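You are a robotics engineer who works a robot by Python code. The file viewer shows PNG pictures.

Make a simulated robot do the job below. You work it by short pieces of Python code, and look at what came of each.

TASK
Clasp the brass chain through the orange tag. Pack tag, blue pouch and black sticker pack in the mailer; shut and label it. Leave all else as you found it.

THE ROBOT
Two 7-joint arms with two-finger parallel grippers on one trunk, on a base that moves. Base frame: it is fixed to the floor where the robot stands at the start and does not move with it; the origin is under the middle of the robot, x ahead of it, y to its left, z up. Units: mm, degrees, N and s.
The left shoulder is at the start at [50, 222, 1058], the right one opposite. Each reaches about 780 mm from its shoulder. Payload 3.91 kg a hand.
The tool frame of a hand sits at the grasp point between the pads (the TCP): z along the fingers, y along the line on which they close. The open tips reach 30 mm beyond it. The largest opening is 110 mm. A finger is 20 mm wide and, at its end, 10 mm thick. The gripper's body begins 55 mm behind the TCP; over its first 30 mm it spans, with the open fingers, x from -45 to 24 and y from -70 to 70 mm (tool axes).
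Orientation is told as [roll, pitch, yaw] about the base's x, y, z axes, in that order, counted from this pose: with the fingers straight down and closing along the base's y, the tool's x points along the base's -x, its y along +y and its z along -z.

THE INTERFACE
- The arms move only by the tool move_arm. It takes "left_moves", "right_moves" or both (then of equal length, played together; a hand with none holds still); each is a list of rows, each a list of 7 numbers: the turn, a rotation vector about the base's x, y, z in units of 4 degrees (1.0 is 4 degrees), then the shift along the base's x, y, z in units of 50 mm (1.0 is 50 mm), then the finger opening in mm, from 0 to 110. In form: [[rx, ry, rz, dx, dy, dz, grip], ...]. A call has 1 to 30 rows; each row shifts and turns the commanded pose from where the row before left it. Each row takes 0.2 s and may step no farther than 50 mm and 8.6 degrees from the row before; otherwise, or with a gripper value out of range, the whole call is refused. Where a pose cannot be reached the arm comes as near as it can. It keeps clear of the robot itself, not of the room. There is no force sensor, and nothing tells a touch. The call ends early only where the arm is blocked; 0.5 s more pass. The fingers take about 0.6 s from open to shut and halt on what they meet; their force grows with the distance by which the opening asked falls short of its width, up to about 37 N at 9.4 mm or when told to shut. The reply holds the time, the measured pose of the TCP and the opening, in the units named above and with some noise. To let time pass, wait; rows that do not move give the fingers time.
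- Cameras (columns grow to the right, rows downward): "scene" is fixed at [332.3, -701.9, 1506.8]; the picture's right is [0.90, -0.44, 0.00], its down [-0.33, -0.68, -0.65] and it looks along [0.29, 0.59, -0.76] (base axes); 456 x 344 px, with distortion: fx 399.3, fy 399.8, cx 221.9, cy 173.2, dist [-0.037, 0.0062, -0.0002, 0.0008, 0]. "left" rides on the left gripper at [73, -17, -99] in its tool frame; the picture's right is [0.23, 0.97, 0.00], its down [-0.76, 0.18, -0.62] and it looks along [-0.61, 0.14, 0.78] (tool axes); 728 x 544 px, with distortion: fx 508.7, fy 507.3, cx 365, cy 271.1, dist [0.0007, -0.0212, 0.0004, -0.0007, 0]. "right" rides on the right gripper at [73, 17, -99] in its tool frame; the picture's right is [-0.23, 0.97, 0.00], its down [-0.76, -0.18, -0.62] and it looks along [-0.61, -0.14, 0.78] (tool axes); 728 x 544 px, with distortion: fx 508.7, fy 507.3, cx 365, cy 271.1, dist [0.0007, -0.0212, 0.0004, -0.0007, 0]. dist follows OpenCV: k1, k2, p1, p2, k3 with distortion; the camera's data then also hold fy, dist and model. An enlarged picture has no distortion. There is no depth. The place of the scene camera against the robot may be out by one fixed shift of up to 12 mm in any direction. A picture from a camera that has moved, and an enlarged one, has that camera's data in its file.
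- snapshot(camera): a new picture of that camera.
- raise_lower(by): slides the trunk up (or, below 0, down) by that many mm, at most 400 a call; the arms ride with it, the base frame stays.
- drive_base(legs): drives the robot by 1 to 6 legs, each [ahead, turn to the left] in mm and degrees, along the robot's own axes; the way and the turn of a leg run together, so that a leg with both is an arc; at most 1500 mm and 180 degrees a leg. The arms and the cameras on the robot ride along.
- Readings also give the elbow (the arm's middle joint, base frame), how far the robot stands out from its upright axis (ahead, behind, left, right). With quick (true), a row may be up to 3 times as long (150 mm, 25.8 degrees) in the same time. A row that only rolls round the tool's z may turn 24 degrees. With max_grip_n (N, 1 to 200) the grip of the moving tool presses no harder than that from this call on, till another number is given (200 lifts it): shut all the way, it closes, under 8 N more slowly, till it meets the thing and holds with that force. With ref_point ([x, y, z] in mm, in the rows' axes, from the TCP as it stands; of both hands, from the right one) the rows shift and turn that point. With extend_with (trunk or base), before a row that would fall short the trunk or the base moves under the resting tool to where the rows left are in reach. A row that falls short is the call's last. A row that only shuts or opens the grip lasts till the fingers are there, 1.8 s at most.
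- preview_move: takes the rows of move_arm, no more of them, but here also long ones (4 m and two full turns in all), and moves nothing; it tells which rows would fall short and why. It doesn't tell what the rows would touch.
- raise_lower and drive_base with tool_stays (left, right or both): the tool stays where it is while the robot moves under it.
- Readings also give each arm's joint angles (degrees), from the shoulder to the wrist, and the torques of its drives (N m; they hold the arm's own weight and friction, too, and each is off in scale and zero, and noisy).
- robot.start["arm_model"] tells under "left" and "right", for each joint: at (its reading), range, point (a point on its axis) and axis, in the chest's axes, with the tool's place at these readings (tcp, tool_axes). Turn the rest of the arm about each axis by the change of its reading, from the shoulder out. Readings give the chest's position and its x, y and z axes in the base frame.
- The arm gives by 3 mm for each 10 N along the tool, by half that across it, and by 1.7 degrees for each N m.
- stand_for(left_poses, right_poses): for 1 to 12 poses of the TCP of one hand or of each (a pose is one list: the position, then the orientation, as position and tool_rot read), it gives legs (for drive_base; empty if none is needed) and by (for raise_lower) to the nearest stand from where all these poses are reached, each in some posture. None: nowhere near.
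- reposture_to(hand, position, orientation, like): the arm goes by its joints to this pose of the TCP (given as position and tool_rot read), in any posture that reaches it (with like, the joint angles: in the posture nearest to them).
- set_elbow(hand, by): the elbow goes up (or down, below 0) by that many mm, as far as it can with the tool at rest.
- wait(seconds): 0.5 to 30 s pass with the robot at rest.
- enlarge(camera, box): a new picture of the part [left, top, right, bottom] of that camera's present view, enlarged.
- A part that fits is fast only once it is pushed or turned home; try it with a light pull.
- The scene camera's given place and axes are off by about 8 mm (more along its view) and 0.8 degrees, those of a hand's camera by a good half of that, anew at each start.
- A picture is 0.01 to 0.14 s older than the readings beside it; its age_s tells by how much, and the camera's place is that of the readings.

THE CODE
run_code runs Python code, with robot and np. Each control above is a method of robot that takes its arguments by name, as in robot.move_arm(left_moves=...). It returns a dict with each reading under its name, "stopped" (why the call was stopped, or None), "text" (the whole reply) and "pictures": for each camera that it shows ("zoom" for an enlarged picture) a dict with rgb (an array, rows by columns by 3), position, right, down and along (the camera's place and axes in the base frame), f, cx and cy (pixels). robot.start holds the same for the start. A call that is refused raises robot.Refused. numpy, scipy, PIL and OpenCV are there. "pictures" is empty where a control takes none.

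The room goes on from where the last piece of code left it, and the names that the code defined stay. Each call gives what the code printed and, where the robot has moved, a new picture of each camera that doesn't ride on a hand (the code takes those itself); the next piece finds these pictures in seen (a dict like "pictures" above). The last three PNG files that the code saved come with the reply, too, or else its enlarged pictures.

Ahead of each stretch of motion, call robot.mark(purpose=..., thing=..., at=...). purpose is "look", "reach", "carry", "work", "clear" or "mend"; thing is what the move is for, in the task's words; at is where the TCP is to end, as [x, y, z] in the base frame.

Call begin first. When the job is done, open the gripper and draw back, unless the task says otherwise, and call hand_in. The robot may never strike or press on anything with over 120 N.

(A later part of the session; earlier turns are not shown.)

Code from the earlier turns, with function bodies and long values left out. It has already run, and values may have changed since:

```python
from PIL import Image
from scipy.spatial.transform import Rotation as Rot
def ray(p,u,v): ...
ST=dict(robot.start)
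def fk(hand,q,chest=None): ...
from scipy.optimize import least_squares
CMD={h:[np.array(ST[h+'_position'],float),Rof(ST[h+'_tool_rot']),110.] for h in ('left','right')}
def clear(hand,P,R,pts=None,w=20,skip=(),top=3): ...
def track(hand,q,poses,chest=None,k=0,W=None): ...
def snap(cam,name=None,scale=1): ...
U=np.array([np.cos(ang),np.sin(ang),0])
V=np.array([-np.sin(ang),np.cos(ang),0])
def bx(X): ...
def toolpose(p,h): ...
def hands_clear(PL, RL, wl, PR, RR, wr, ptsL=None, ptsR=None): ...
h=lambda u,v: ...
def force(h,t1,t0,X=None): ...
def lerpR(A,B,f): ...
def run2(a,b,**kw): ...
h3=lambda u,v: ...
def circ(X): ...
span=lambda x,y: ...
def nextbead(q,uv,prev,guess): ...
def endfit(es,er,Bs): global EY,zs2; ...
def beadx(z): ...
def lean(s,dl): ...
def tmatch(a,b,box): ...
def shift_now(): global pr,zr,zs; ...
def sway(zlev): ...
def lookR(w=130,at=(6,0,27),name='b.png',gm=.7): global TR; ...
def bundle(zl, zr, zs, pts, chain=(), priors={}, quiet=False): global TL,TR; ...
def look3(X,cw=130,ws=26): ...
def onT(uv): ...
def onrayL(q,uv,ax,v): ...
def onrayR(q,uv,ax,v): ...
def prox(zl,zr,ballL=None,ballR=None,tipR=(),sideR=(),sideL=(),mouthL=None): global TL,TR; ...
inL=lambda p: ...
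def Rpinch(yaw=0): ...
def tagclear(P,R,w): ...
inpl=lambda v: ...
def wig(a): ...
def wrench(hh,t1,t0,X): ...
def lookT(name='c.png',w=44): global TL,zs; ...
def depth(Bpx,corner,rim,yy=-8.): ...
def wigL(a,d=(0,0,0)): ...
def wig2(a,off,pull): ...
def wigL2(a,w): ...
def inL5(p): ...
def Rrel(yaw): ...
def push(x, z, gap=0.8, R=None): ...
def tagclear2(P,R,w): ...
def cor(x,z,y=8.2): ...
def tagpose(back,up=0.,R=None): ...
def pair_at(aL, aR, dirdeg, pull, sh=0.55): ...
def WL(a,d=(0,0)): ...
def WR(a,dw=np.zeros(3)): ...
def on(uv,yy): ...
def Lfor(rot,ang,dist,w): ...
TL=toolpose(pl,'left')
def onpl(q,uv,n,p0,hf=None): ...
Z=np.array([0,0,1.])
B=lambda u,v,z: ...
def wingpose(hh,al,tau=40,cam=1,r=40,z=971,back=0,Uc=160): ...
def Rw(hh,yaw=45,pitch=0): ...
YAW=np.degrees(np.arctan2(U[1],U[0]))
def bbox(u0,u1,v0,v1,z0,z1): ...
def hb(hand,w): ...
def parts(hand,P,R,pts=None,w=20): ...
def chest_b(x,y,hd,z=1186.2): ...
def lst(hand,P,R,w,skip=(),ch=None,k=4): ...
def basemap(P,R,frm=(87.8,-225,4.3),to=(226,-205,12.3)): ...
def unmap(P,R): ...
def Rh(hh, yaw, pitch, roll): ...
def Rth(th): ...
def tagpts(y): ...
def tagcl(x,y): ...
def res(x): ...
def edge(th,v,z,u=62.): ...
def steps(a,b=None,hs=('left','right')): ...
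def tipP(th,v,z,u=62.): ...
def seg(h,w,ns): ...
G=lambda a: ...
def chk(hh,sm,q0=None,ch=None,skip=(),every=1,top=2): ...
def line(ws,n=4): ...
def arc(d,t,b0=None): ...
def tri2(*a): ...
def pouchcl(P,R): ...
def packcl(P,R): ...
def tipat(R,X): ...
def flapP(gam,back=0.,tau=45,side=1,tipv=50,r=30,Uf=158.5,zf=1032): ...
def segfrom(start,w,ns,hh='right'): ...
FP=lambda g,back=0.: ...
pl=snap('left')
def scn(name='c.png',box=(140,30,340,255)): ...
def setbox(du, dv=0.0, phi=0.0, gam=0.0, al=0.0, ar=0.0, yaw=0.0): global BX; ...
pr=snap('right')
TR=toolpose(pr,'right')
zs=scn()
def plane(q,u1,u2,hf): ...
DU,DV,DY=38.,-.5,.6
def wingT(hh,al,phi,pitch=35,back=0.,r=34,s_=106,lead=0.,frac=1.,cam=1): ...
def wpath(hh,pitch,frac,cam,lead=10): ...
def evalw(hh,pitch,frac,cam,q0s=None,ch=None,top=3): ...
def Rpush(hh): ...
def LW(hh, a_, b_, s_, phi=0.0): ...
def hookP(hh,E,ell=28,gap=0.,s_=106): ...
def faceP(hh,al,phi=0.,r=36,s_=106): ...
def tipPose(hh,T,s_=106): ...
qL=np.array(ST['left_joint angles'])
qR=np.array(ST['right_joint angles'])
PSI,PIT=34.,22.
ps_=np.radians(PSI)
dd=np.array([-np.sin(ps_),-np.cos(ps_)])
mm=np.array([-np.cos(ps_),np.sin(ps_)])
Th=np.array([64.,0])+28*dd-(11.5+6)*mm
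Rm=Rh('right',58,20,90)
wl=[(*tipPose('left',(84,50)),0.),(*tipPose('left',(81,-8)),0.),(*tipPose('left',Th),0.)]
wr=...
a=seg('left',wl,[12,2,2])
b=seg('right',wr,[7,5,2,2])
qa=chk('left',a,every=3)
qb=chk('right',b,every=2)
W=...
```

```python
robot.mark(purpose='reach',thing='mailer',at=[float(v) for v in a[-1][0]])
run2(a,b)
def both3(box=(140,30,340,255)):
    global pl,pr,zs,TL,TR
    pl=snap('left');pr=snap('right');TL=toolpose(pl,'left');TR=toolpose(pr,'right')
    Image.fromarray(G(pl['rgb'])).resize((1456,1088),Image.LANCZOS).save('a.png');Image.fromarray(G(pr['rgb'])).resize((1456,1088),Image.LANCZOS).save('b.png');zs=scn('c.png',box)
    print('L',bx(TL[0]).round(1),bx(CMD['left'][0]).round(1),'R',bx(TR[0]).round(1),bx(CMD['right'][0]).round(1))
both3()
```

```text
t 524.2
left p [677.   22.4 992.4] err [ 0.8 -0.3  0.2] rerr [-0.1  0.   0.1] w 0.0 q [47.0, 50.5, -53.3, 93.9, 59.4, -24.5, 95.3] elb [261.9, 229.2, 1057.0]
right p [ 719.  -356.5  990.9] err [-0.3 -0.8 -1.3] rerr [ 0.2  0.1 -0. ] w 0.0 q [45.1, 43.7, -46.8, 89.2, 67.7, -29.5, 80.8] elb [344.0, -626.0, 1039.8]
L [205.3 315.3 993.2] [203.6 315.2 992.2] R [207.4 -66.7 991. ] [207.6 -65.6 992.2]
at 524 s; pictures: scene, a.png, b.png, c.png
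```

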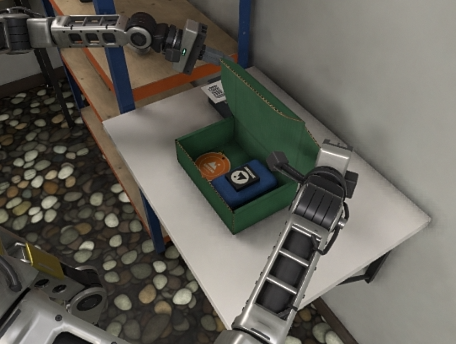

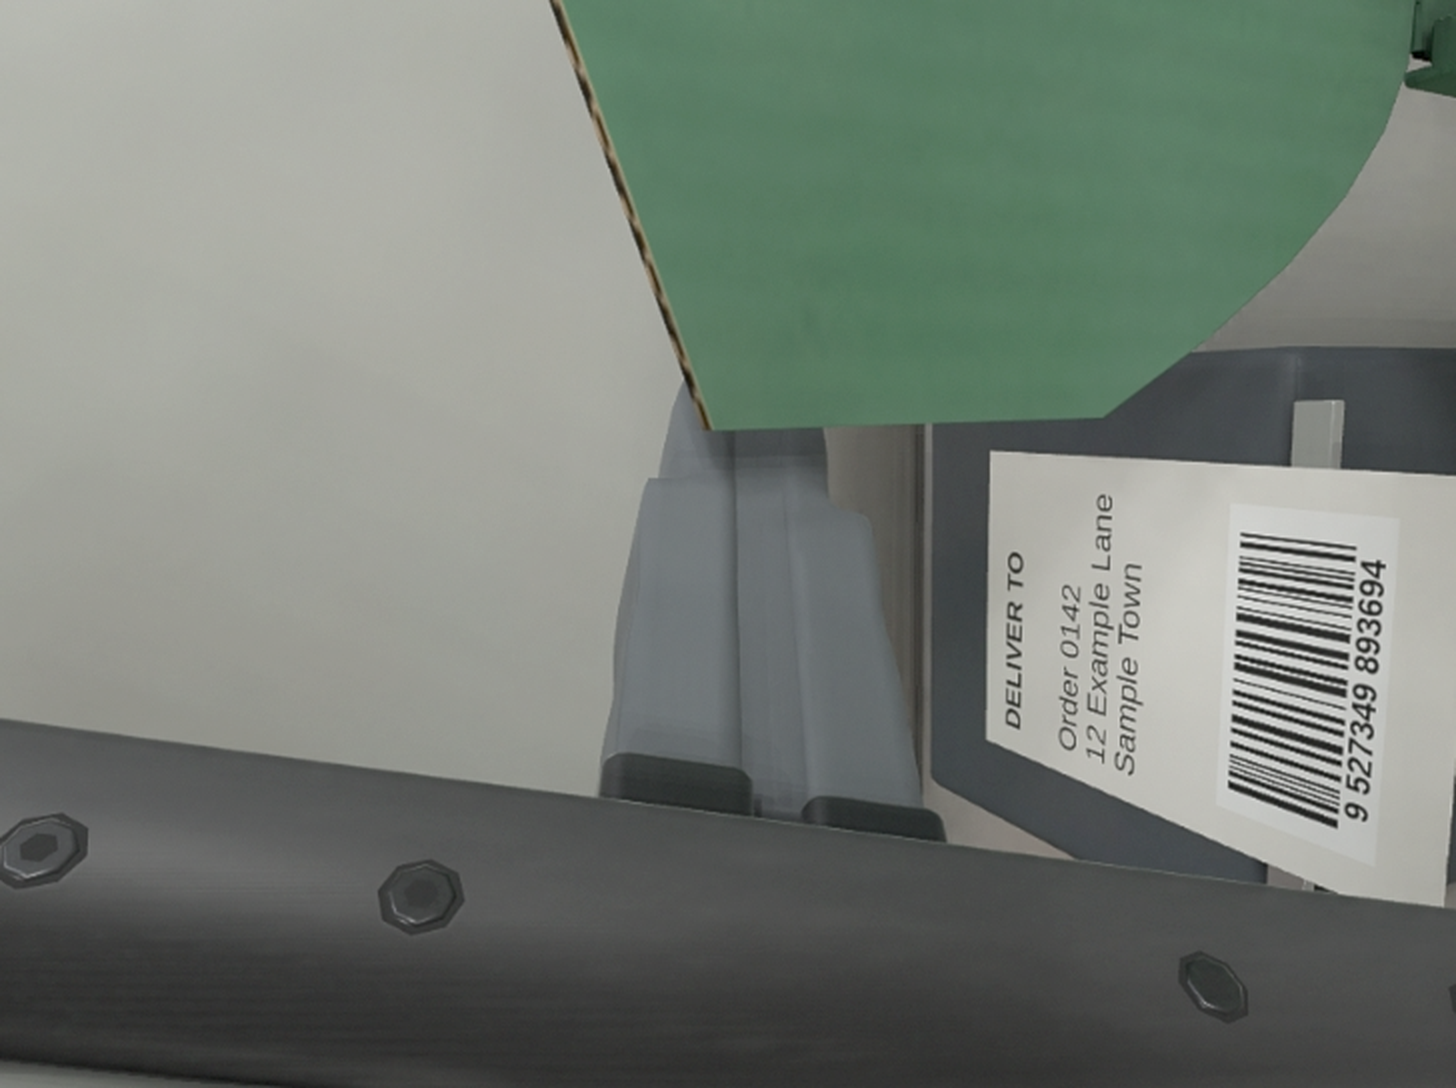

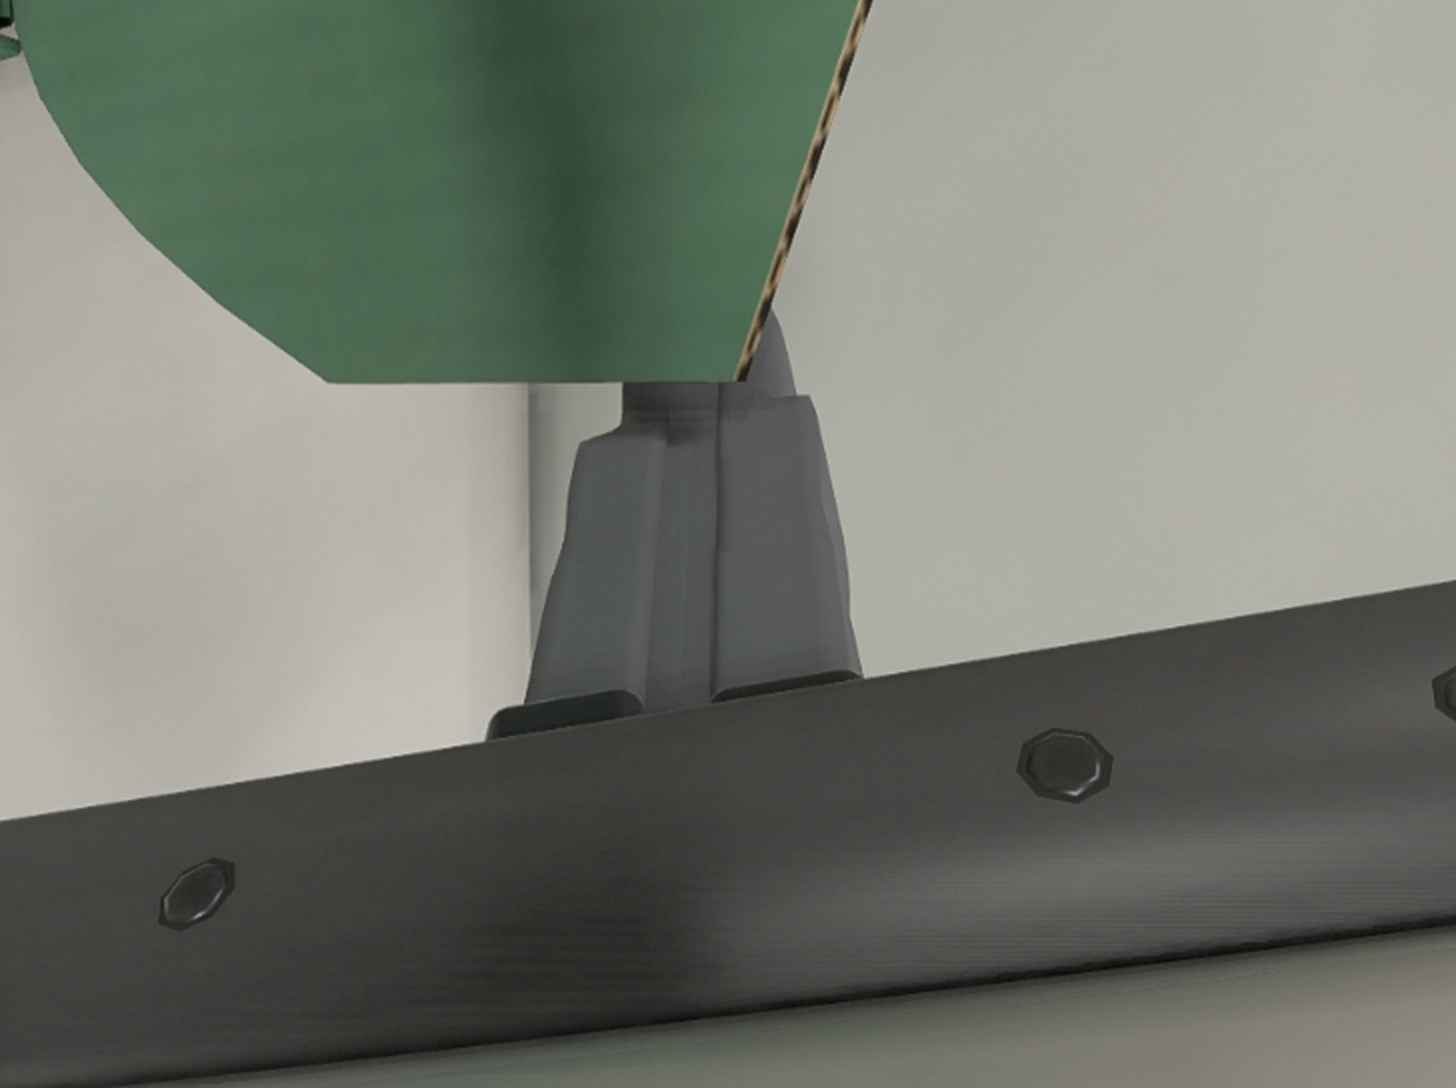

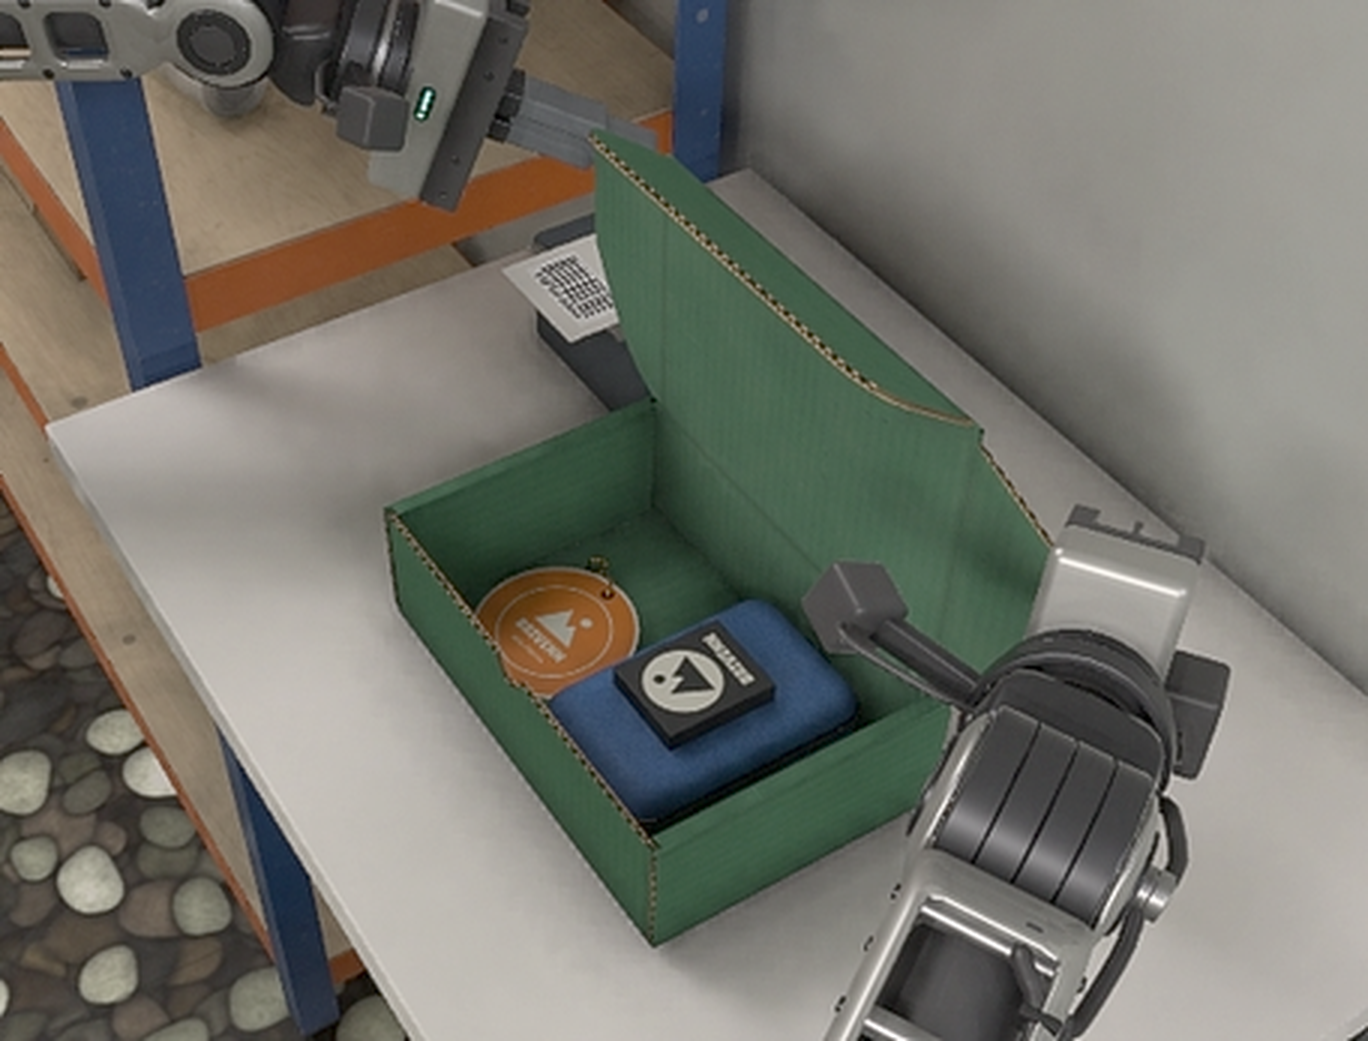

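```python
for q,T,nm,us,Uo in[(pl,TL,'L',[(710,430),(1104,417)],193.),(pr,TR,'R',[(737,381),(328,382)],196.5)]:
    for dU in(0,3):
        X=[onpl(q,u,U,B(Uo+dU,0,0),h) for u in us];print(nm,Uo+dU,[bx(x).round(1) for x in X],'len',np.linalg.norm(X[0]-X[1]).round(1),'tool',[((x-T[0])@T[1]).round(1) for x in X])
pl_lab=pl;zs_lab=zs
for nm,u in dict(farR=(991,451),farL=(987,739),nearL=(1446,935),edgeR=(1456,476)).items(): print(nm,[onpl(pl,u,Z,np.array([0,0,z]),h).round(1) for z in(874,877)])
for nm,u in dict(nearL=(502,266),nearR=(570,342)).items(): print(nm,[onpl(zs,u,Z,np.array([0,0,z])).round(1) for z in(874,877)])
print('bar',[onpl(pl,u,Z,np.array([0,0,874]),h).round(1) for u in[(1295,401),(1343,400)]])
```

```text
L 193.0 [array([ 193. ,  298.1, 1002.5]), array([193. , 298.1, 945.8])] len 56.7 tool [array([21.1, -8.4, -4.2]), array([21.1, 44.3, 17. ])]
L 196.0 [array([ 196. ,  298.2, 1001.1]), array([196. , 298.2, 942.7])] len 58.4 tool [array([19.4, -8. , -1.4]), array([19.4, 46.2, 20.4])]
R 196.5 [array([196.5, -54.2, 999. ]), array([196.5, -54. , 940.6])] len 58.5 tool [array([16.6,  6.6, -4.7]), array([ 16.5, -47.5,  17.3])]
R 199.5 [array([199.5, -54. , 997.6]), array([199.5, -53.9, 937.3])] len 60.3 tool [array([15. ,  6.3, -1.8]), array([ 14.9, -49.5,  20.9])]
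farR [array([774.6,  27. , 874. ]), array([771.1,  26.4, 877. ])]
farL [array([766.5, 104. , 874. ]), array([763.1, 102.1, 877. ])]
nearL [array([649.7,  90.8, 874. ]), array([648.3,  89.1, 877. ])]
edgeR [array([662. ,  15.2, 874. ]), array([660.4,  14.8, 877. ])]
nearL [array([650.3,  94.1, 874. ]), array([648.7,  90.3, 877. ])]
nearR [array([656.4,  15.5, 874. ]), array([654.8,  12.1, 877. ])]
bar [array([691.9,   6.1, 874. ]), array([682.8,   5.1, 874. ])]
at 524 s; pictures: none, as the robot has not moved
```

```python
OFF={'left':3.5,'right':.5}
def hk(hh,E,s_): 
    P,R=hookP(hh,E,28,-OFF[hh],s_);return (P,R,0.)
W=lambda hh:[hk(hh,(64,0),103),hk(hh,(63,30),100),hk(hh,(55,39),101),hk(hh,(37,53),102)]
a=seg('left',W('left'),[2,3,2,3]);b=seg('right',W('right'),[2,3,2,3]);steps(a,b)
tqL,tqR=np.array(ST['left_joint torques']),np.array(ST['right_joint torques'])
robot.mark(purpose='work',thing='mailer',at=[float(v) for v in a[-1][0]])
run2(a,b);both3()
```

```text
left 10 rows, max turn 0.0 max step 11.2
right 10 rows, max turn 0.0 max step 11.2
t 526.5
left p [622.7 -17.  989.1] err [0.5 1.5 0.9] rerr [ 0.  -0.   0.1] w 0.0 q [34.4, 50.4, -44.4, 109.5, 38.9, -31.7, 111.5] elb [232.7, 227.2, 1033.9]
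right p [ 660.5 -330.5  986.8] err [ 1.1 -0.6 -1.4] rerr [-0.2  0.2  0.1] w 0.0 q [35.6, 45.4, -42.8, 104.4, 48.7, -32.5, 98.2] elb [314.1, -636.6, 1021.9]
L [145.8 280.7 990.4] [145.7 279.7 988.2] R [150.8 -34.6 988.4] [150.7 -33.8 988.2]
at 526 s; pictures: scene, a.png, b.png, c.png
```

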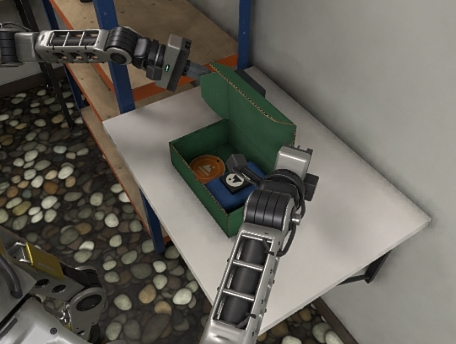

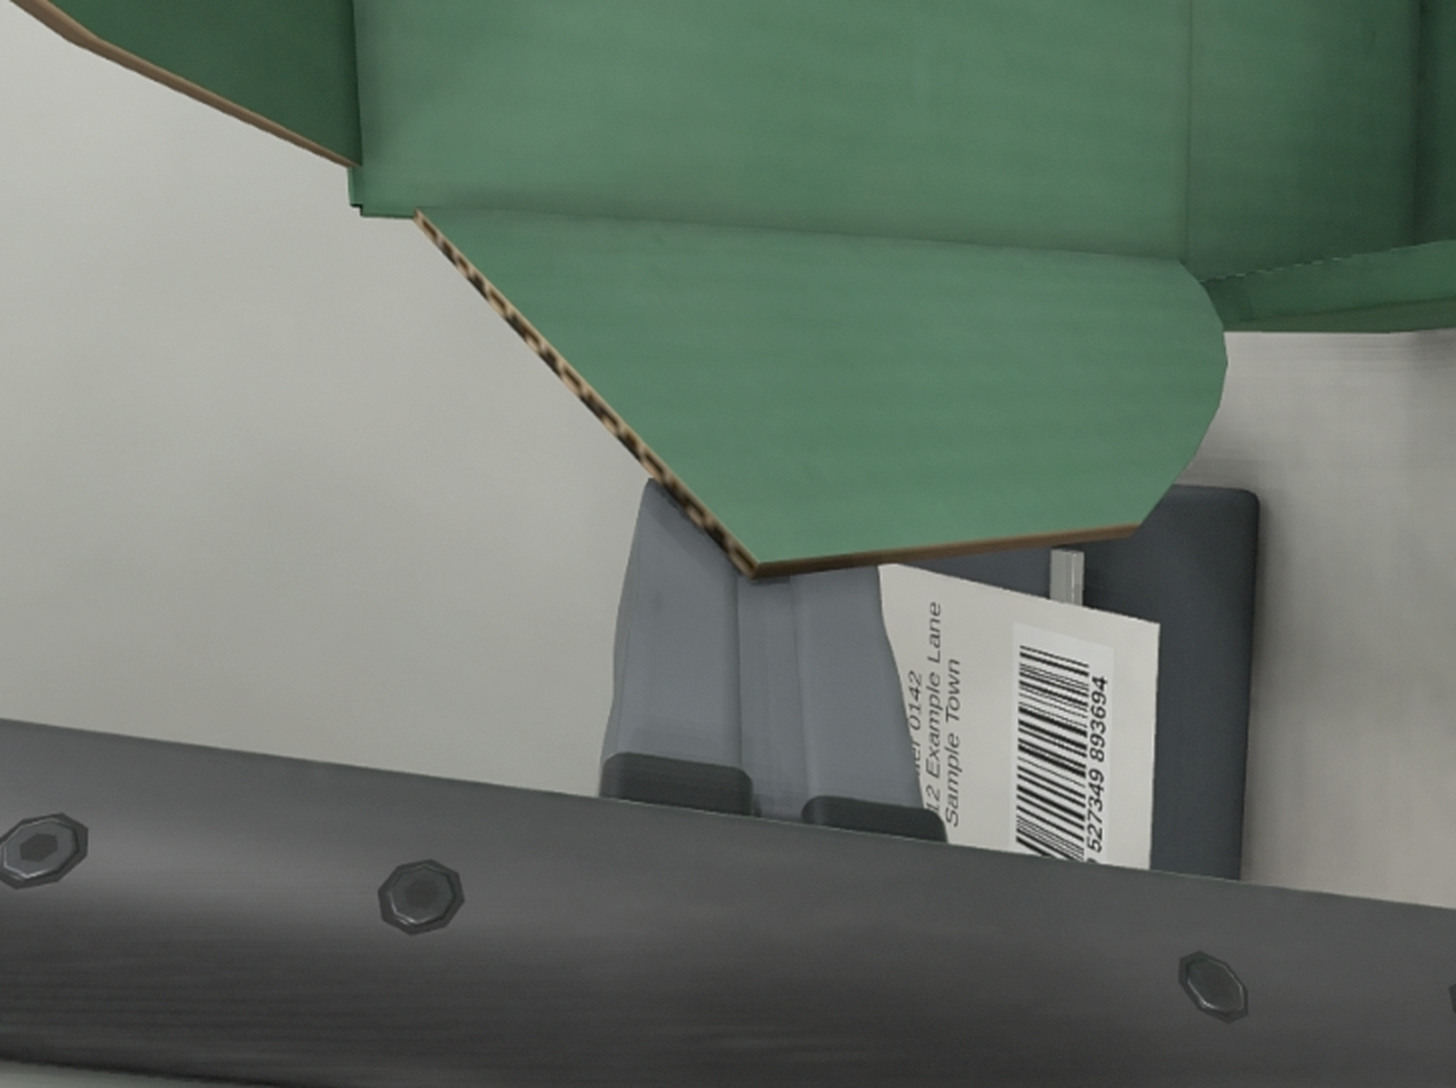

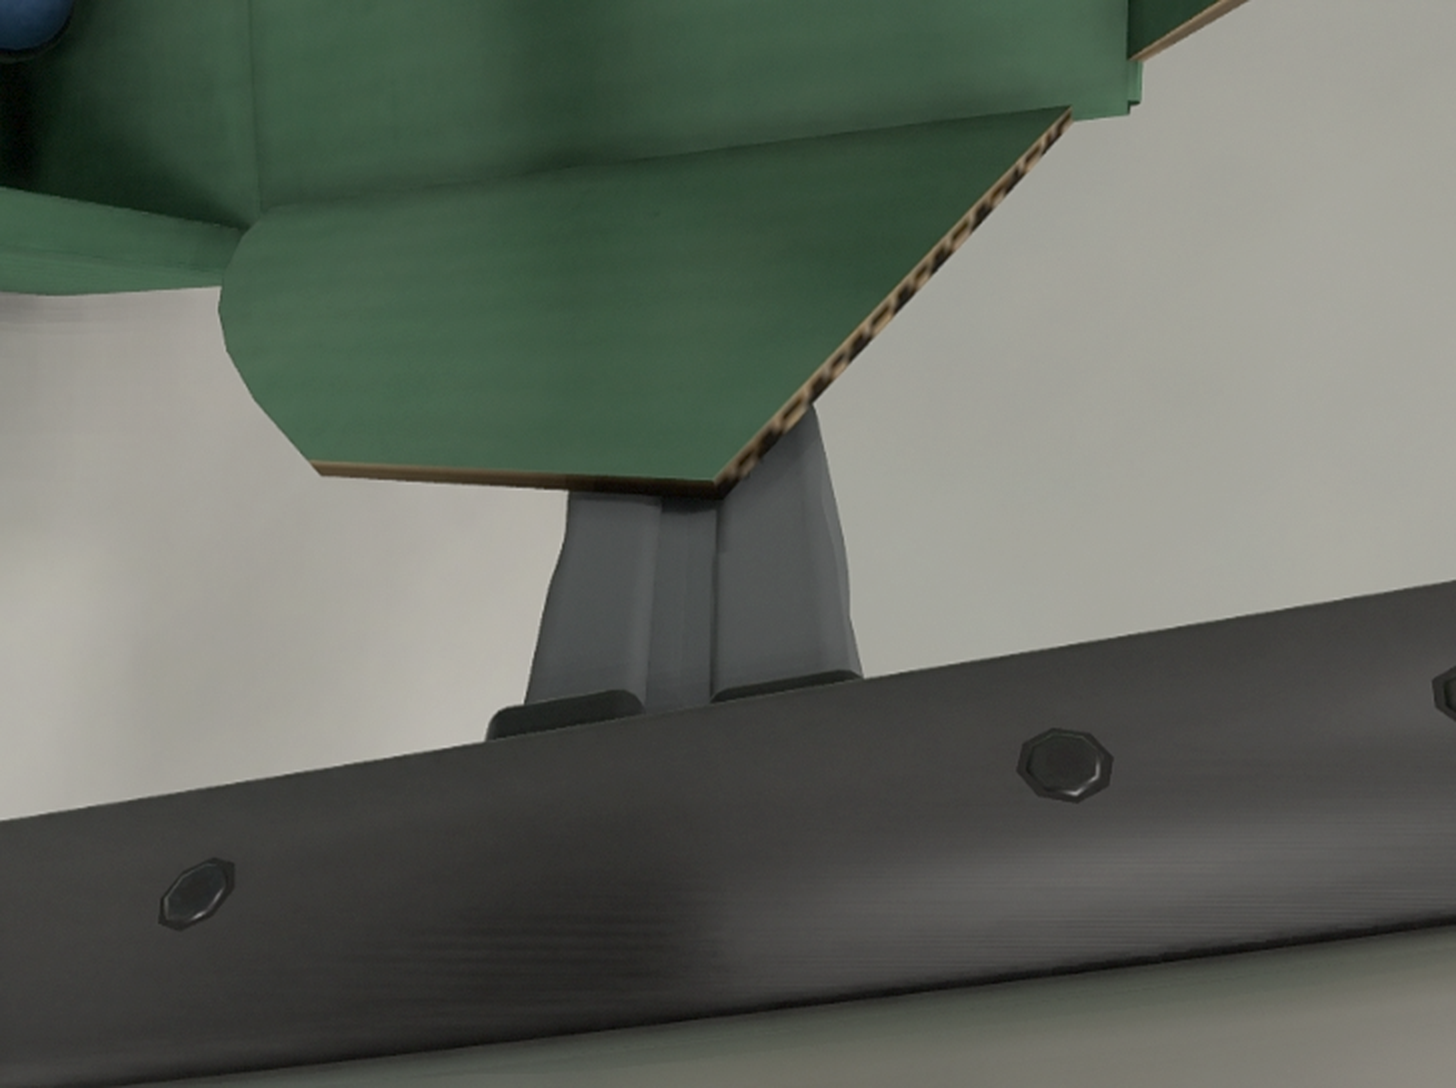

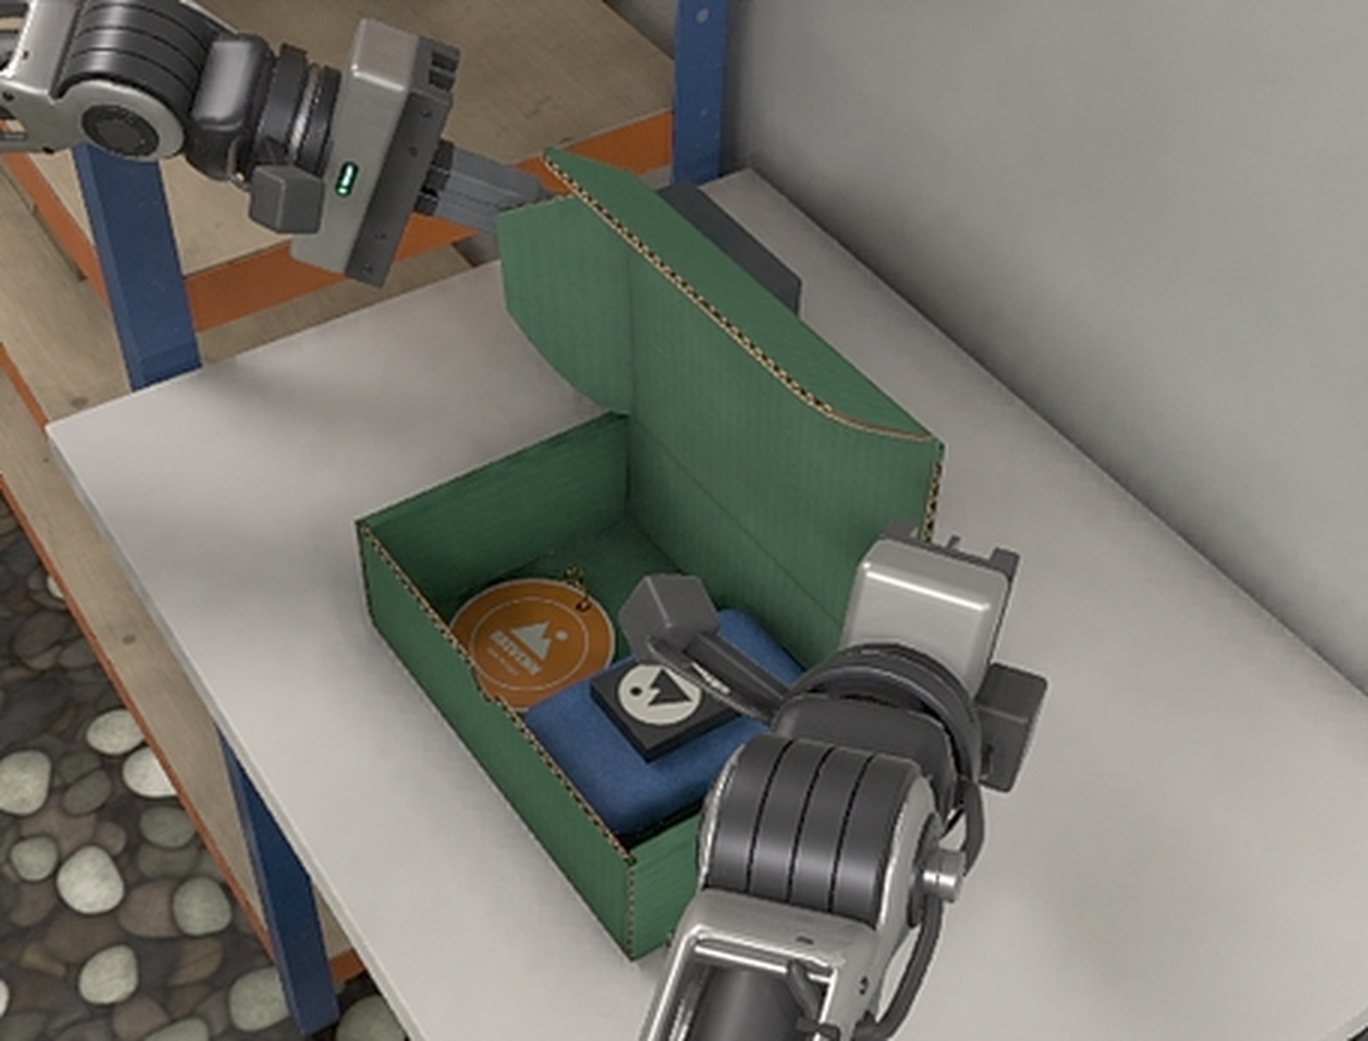

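```python
def mpts(x):
    du,dv,yaw,phi,gam,al,ar=x
    Rz=Rot.from_euler('z',YAW+yaw,degrees=True).as_matrix();O=B(du,dv,0);W=lambda u,v,z:O+Rz@np.array([u,v,z],float)
    Ry=lambda a:Rot.from_euler('y',-a,degrees=True).as_matrix();H=W(159,123.5,875);RL_=Rz@Ry(phi);F=H+RL_@[0,0,154];RF=RL_@Ry(gam)
    o=dict(FL=W(0,246.3,875),FR=W(0,.8,875),FRb=W(0,.5,800),FLb=W(0,246.5,800),BR=W(160,.8,875),BRb=W(160,.5,800),BL=W(160,246.3,875),BLb=W(160,246.3,800))
    for nm,s,a_ in(('L',1,al),('R',-1,ar)):
        RW=RL_@Rot.from_euler('z',s*a_,degrees=True).as_matrix();C=H+RL_@[0,s*112,0]
        o.update({'ct'+nm:C+RL_@[0,0,147],'cb'+nm:C+RL_@[0,0,3],'wt'+nm:C+RW@[0,s*64,125],'wl'+nm:C+RW@[0,s*64,69],'f'+nm:H+RL_@[0,s*109.3,154],'fs'+nm:F+RF@[0,s*109.3,47],'ft'+nm:F+RF@[0,s*91,66]})
    return o
def fitbox(obs,x0,fix=()):
    rays=[(n,)+tuple(ray(q,*hf(*u))) for q,hf,d in obs for n,u in d.items()]
    def f(x):
        m=mpts(x);return np.r_[np.concatenate([np.cross(m[n]-o,d/np.linalg.norm(d)) for n,o,d in rays]),[(x[i]-x0[i])*(1 if i in fix else .01) for i in range(7)]]
    s=least_squares(f,x0);print('du dv yaw phi gam aL aR',s.x.round(1));print({n+str(i):round(float(np.linalg.norm(s.fun[3*i:3*i+3])),1) for i,(n,o,d) in enumerate(rays)});return s.x
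x=fitbox([(pl,h,dict(ctL=(417,211),wtL=(757,568),wlL=(1137,528),cbL=(1182,262),fL=(358,165))),(pr,h,dict(ctR=(1070,110),wtR=(718,488),wlR=(315,467),cbR=(262,207),fR=(1132,60))),(zs,h3,dict(FL=(356,523),FR=(630,860),FRb=(634,960),wtL=(497,214),wlL=(506,306),fR=(934,441)))],[25,0,0,3,52,55,55])
def contact(x):
    m=mpts(x)
    for hh,nm,T in(('left','L',TL),('right','R',TR)):
        C=m['cb'+nm];es=(m['ct'+nm]-C)/144;er=m['wl'+nm]-C;er-=es*(er@es);er/=np.linalg.norm(er);n=np.cross(es,er)*(1 if nm=='R' else -1)
        for nm2,p in(('tip',[9.7,0,30]),('mid',[10,0,0])):
            X=T[0]+T[1]@np.array(p,float)-C;print(hh,nm2,'r',round(X@er,1),'s',round(X@es+3,1),'off',round(X@n,1))
contact(x)
for nm,u in dict(nearR=(1159,625),nearLedge=(1149,868)).items(): print(nm,[onpl(pl,u,Z,np.array([0,0,z]),h).round(1) for z in(874,877)])
pl_lab2=pl
```

```text
du dv yaw phi gam aL aR [25.8 -2.5  1.2  3.1 52.  47.6 46.8]
{'ctL0': 1.2, 'wtL1': 1.3, 'wlL2': 0.7, 'cbL3': 1.0, 'fL4': 3.1, 'ctR5': 1.5, 'wtR6': 0.8, 'wlR7': 0.7, 'cbR8': 2.4, 'fR9': 2.6, 'FL10': 0.7, 'FR11': 2.7, 'FRb12': 2.8, 'wtL13': 0.4, 'wlL14': 0.3, 'fR15': 1.9}
left tip r 22.0 s 104.9 off 9.0
left mid r 49.1 s 117.3 off 5.3
right tip r 23.7 s 102.8 off 8.9
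right mid r 50.6 s 115.4 off 4.3
nearR [array([658. ,  15.1, 874. ]), array([655.4,  13.9, 877. ])]
nearLedge [array([652.5,  69.3, 874. ]), array([650. ,  67.2, 877. ])]
at 526 s; pictures: none, as the robot has not moved
```

```python
def wframe(x,nm):
    m=mpts(x);C=m['cb'+nm];es=(m['ct'+nm]-C)/144;er=m['wl'+nm]-C;er-=es*(er@es);er/=np.linalg.norm(er);n=np.cross(es,er)*(1 if nm=='R' else -1)
    return C-es*3,np.column_stack([er,es,n])
X0=x.copy();EO={'left':CMD['left'][0]-TL[0],'right':CMD['right'][0]-TR[0]};print(EO)
def Ryaw(hh,psi,pit=22.): return Rot.from_euler('z',DY,degrees=True).as_matrix()@Rh(hh,psi,pit,90)
def wpose(hh,x,wp,tp,psi):
    C,F=wframe(x,hh[0].upper());R=Ryaw(hh,psi);return (C+F@np.array(wp,float)-R@np.array(tp,float)+EO[hh],R,0.)
def st(x,**k):
    y=x.copy()
    for n,v in k.items():
        if n=='al': y[5]=y[6]=v
        else: y[dict(du=0,dv=1,yaw=2,phi=3,gam=4)[n]]=v
    return y
WP={}
for hh,T in(('left',TL),('right',TR)):
    C,F=wframe(X0,hh[0].upper());e=(T[0]+T[1]@np.array([10,0,-14.])-C)@F;print(hh,'edge contact in wing frame',e.round(1))
    p66=wpose(hh,st(X0,al=66,phi=2),e,[10,0,-14],24);C,F=wframe(st(X0,al=66,phi=2),hh[0].upper());t=(p66[0]-EO[hh]+p66[1]@np.array([9.7,0,30])-C)@F;print('   tip then',t.round(1))
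    WP[hh]=[wpose(hh,st(X0,al=57,phi=2.5),e,[10,0,-14],28),p66,wpose(hh,st(X0,al=82,phi=2),t,[9.7,0,30],27),wpose(hh,st(X0,al=98,phi=2),[t[0],t[1],t[2]+1],[9.7,0,30],32)]
a=seg('left',WP['left'],[2,1,2,2]);b=seg('right',WP['right'],[2,1,2,2]);steps(a,b)
def setx(x): setbox(x[0],x[1],x[3],x[4],x[5],x[6],x[2])
setx(st(X0,al=98));SK=('wingL','wingR','wingL2','wingR2');chk('left',a,skip=SK);chk('right',b,skip=SK);print(hands_clear(*a[-1],*b[-1])[0])
```

```text
{'left': array([ 0. , -1.1, -2.2]), 'right': array([-0.2,  0.7, -0.1])}
left edge contact in wing frame [ 61.7 123.1   3.7]
   tip then [ 21.5 105.3   3.4]
right edge contact in wing frame [ 63.1 121.3   2.3]
   tip then [ 22.9 103.5   2.7]
left 7 rows, max turn 4.5 max step 7.0
right 7 rows, max turn 4.5 max step 7.4
0 [144. 278. 988.] [ 33.  49. -43. 110.  34. -34. 115.] [ 230.  223. 1023.] [(17, 'tipB', 'lid'), (21, 'tipA', 'lid')] 
1 [141. 274. 988.] [ 30.  46. -40. 113.  27. -39. 119.] [ 228.  213. 1009.] [(16, 'tipB', 'lid'), (20, 'tipA', 'lid')] 
2 [137. 268. 989.] [ 27.  42. -38. 115.  18. -45. 124.] [228. 198. 992.] [(14, 'tipB', 'lid'), (18, 'tipA', 'lid')] 
3 [135. 264. 989.] [ 28.  42. -39. 115.  20. -44. 123.] [229. 200. 995.] [(13, 'tipB', 'lid'), (18, 'tipA', 'lid')] 
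4 [135. 262. 989.] [ 29.  43. -40. 114.  23. -42. 121.] [ 230.  204. 1000.] [(13, 'tipB', 'lid'), (18, 'tipA', 'lid')] 
5 [135. 260. 989.] [ 31.  45. -41. 113.  27. -39. 118.] [ 232.  210. 1008.] [(12, 'tipB', 'lid'), (16, 'tipA', 'lid')] 
6 [136. 259. 989.] [ 31.  46. -42. 113.  30. -38. 117.] [ 233.  213. 1012.] [(11, 'tipB', 'lid'), (16, 'tipA', 'lid')] 
0 [149. -32. 988.] [ 34.  44. -41. 106.  43. -34. 102.] [ 309. -630. 1013.] [(19, 'tipA', 'lid'), (23, 'tipB', 'lid')] 
1 [145. -27. 989.] [ 31.  42. -38. 109.  34. -38. 109.] [ 304. -620.  999.] [(17, 'tipA', 'lid'), (21, 'tipB', 'lid')] 
2 [141. -21. 989.] [ 28.  38. -36. 111.  25. -44. 114.] [ 300. -604.  983.] [(15, 'tipA', 'lid'), (20, 'tipB', 'lid')] 
3 [139. -17. 989.] [ 29.  38. -37. 111.  27. -43. 113.] [ 301. -607.  985.] [(14, 'tipA', 'lid'), (19, 'tipB', 'lid')] 
4 [139. -14. 989.] [ 30.  39. -38. 110.  30. -41. 111.] [ 303. -611.  990.] [(15, 'tipA', 'lid'), (19, 'tipB', 'lid')] 
5 [139. -12. 989.] [ 31.  41. -40. 109.  35. -38. 108.] [ 307. -617.  998.] [(13, 'tipA', 'lid'), (18, 'tipB', 'lid')] 
6 [139. -11. 989.] [ 32.  42. -41. 109.  37. -37. 106.] [ 309. -619. 1002.] [(12, 'tipA', 'lid'), (17, 'tipB', 'lid')] 
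(144.5, 'lcam', 'rcam')
at 526 s; pictures: none, as the robot has not moved
```

```python
robot.mark(purpose='work',thing='mailer',at=[float(v) for v in a[-1][0]])
run2(a,b);both3()
```

```text
t 528.2
left p [614.2 -39.9 990.8] err [-0.2  0.5  2.2] rerr [-0.2 -0.2  0. ] w 0.0 q [31.7, 46.4, -42.4, 113.0, 29.8, -37.2, 117.7] elb [232.2, 217.5, 1012.6]
right p [ 648.1 -309.6  987.9] err [ 2.2 -1.  -0.8] rerr [-0.2  0.3  0.1] w 0.0 q [32.4, 41.2, -40.1, 108.6, 38.1, -38.2, 105.3] elb [310.3, -619.8, 1000.9]
L [135.5 259.7 990.7] [135.7 258.7 988.6] R [141.  -12.  988.1] [139.4 -11.3 988.7]
at 528 s; pictures: scene, a.png, b.png, c.png
```

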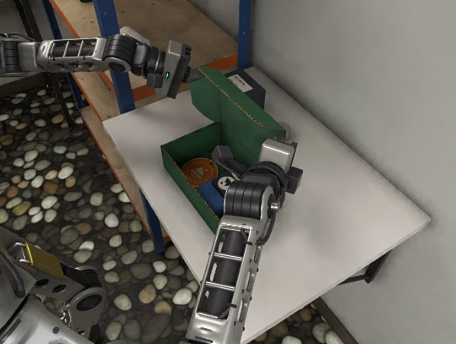

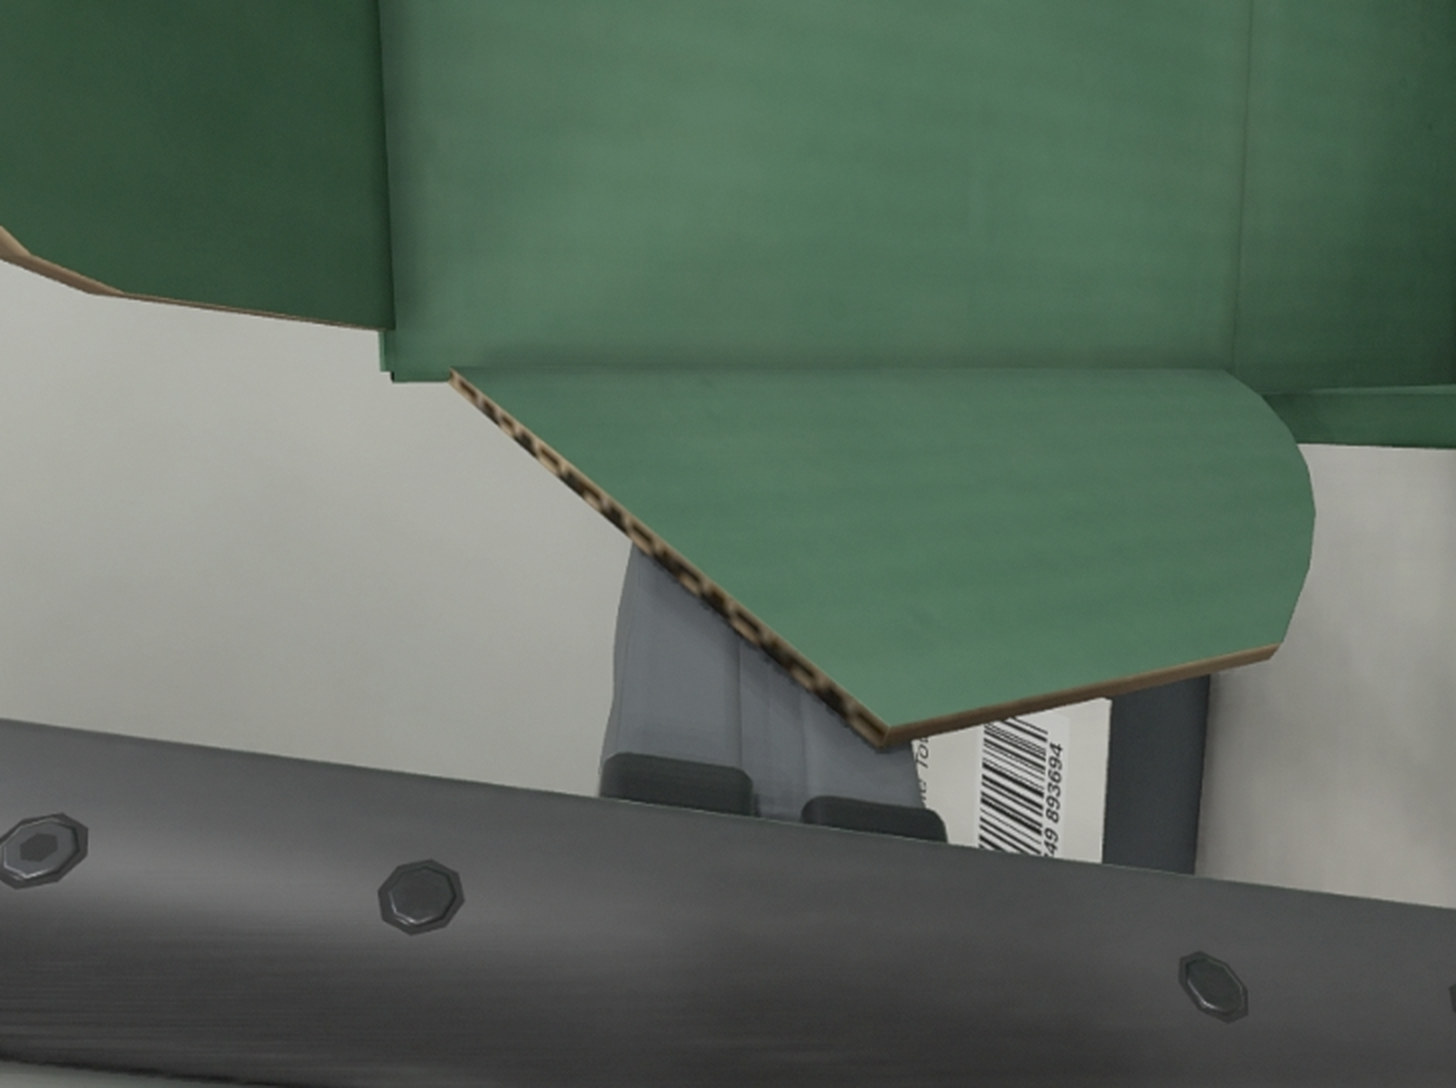

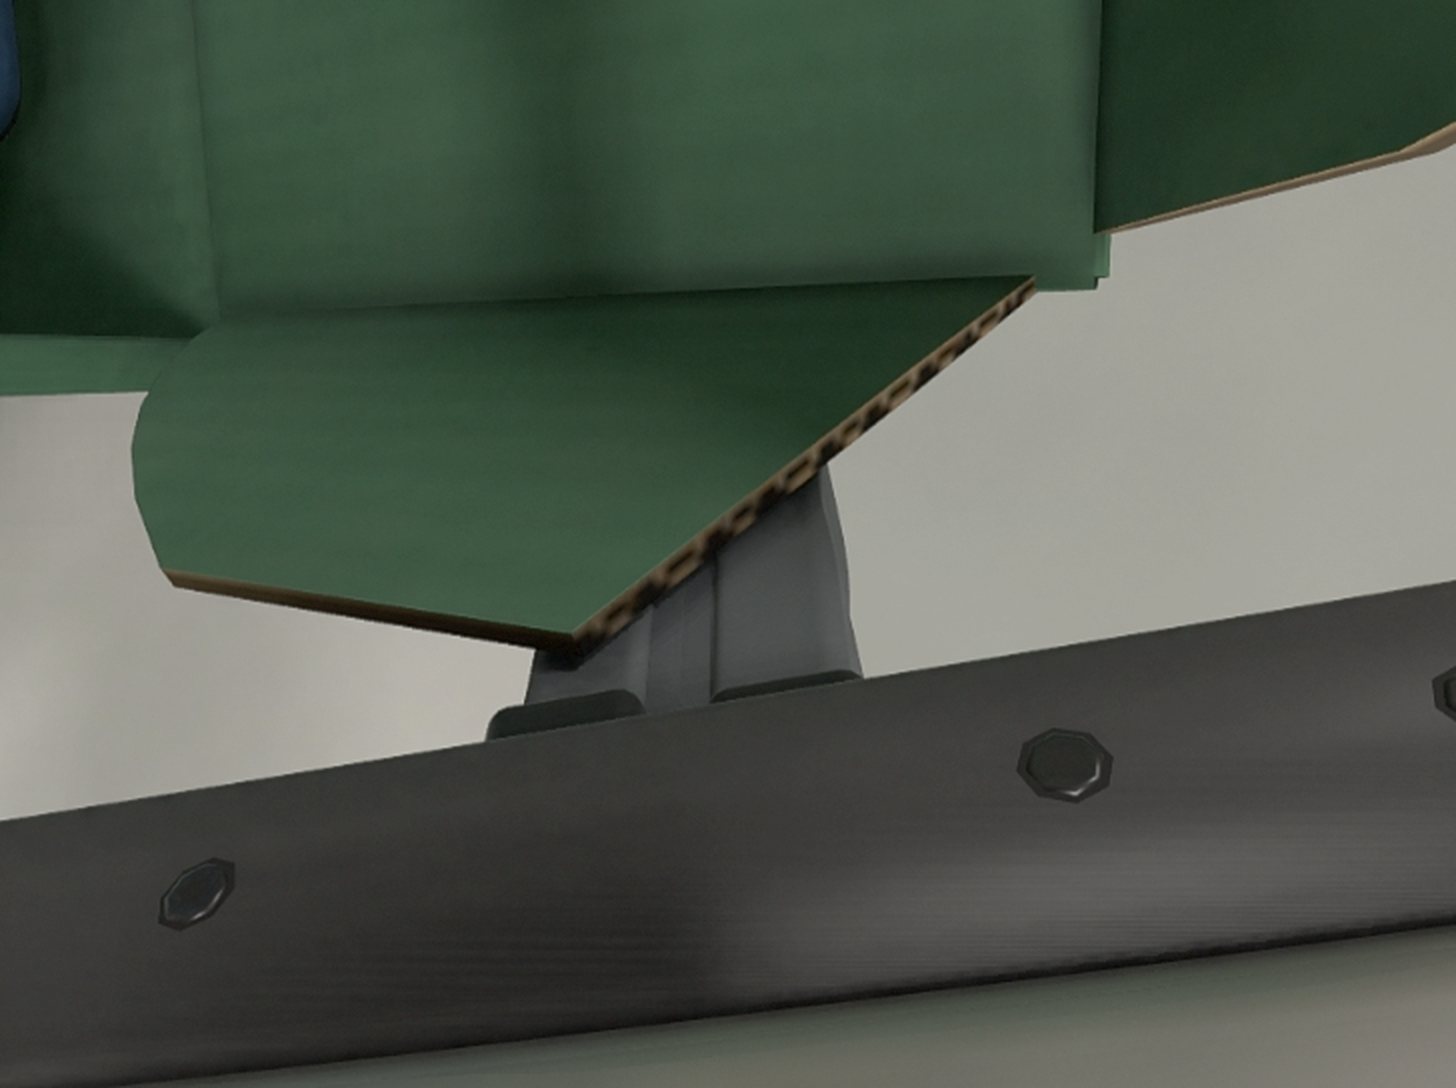

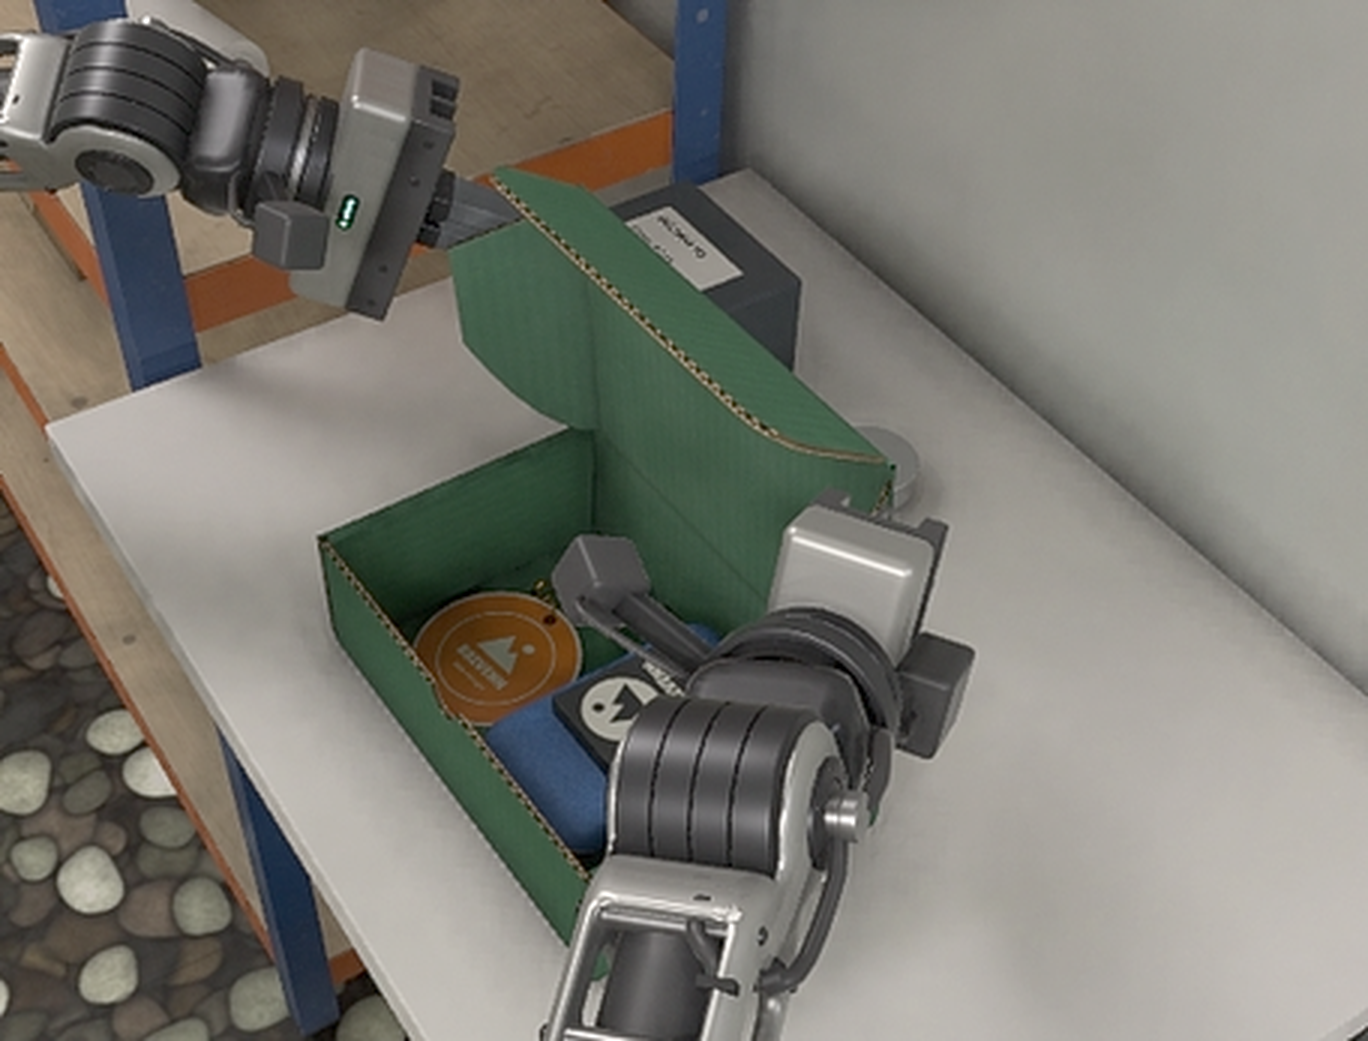

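```python
x=fitbox([(pl,h,dict(ctL=(452,372),wtL=(886,736),wlL=(1278,650),cbL=(1228,372),fL=(392,329),fsL=(105,292))),(pr,h,dict(ctR=(1034,280),wtR=(577,645),wlR=(170,578),cbR=(218,320),fR=(1097,233),fsR=(1402,154))),(zs,h3,dict(FL=(318,536),FLb=(333,640),wtL=(451,248),wlL=(463,344),fR=(885,461)))],[10,0,0,3,52,58,58])
contact(x)
for hh,t0 in(('left',tqL),('right',tqR)):
    T=TL if hh=='left' else TR
    f=force(hh,ST[hh+'_joint torques'],t0,T[0]);print(hh,[round(float(f@e),1) for e in(U,V,Z)])
```

```text
du dv yaw phi gam aL aR [ 3.5 -1.9  1.   3.7 56.2 60.3 60. ]
{'ctL0': 0.9, 'wtL1': 0.7, 'wlL2': 0.6, 'cbL3': 0.4, 'fL4': 2.6, 'fsL5': 2.8, 'ctR6': 0.4, 'wtR7': 0.5, 'wlR8': 1.2, 'cbR9': 0.7, 'fR10': 2.0, 'fsR11': 1.4, 'FL12': 1.0, 'FLb13': 0.4, 'wtL14': 0.3, 'wlL15': 1.7, 'fR16': 2.3}
left tip r -2.1 s 104.6 off 1.7
left mid r 25.1 s 117.2 off 3.2
right tip r -2.3 s 101.7 off 2.8
right mid r 24.7 s 114.6 off 3.6
left [-4.8, -2.5, -0.6]
right [-4.8, 2.2, -1.0]
at 528 s; pictures: none, as the robot has not moved
```

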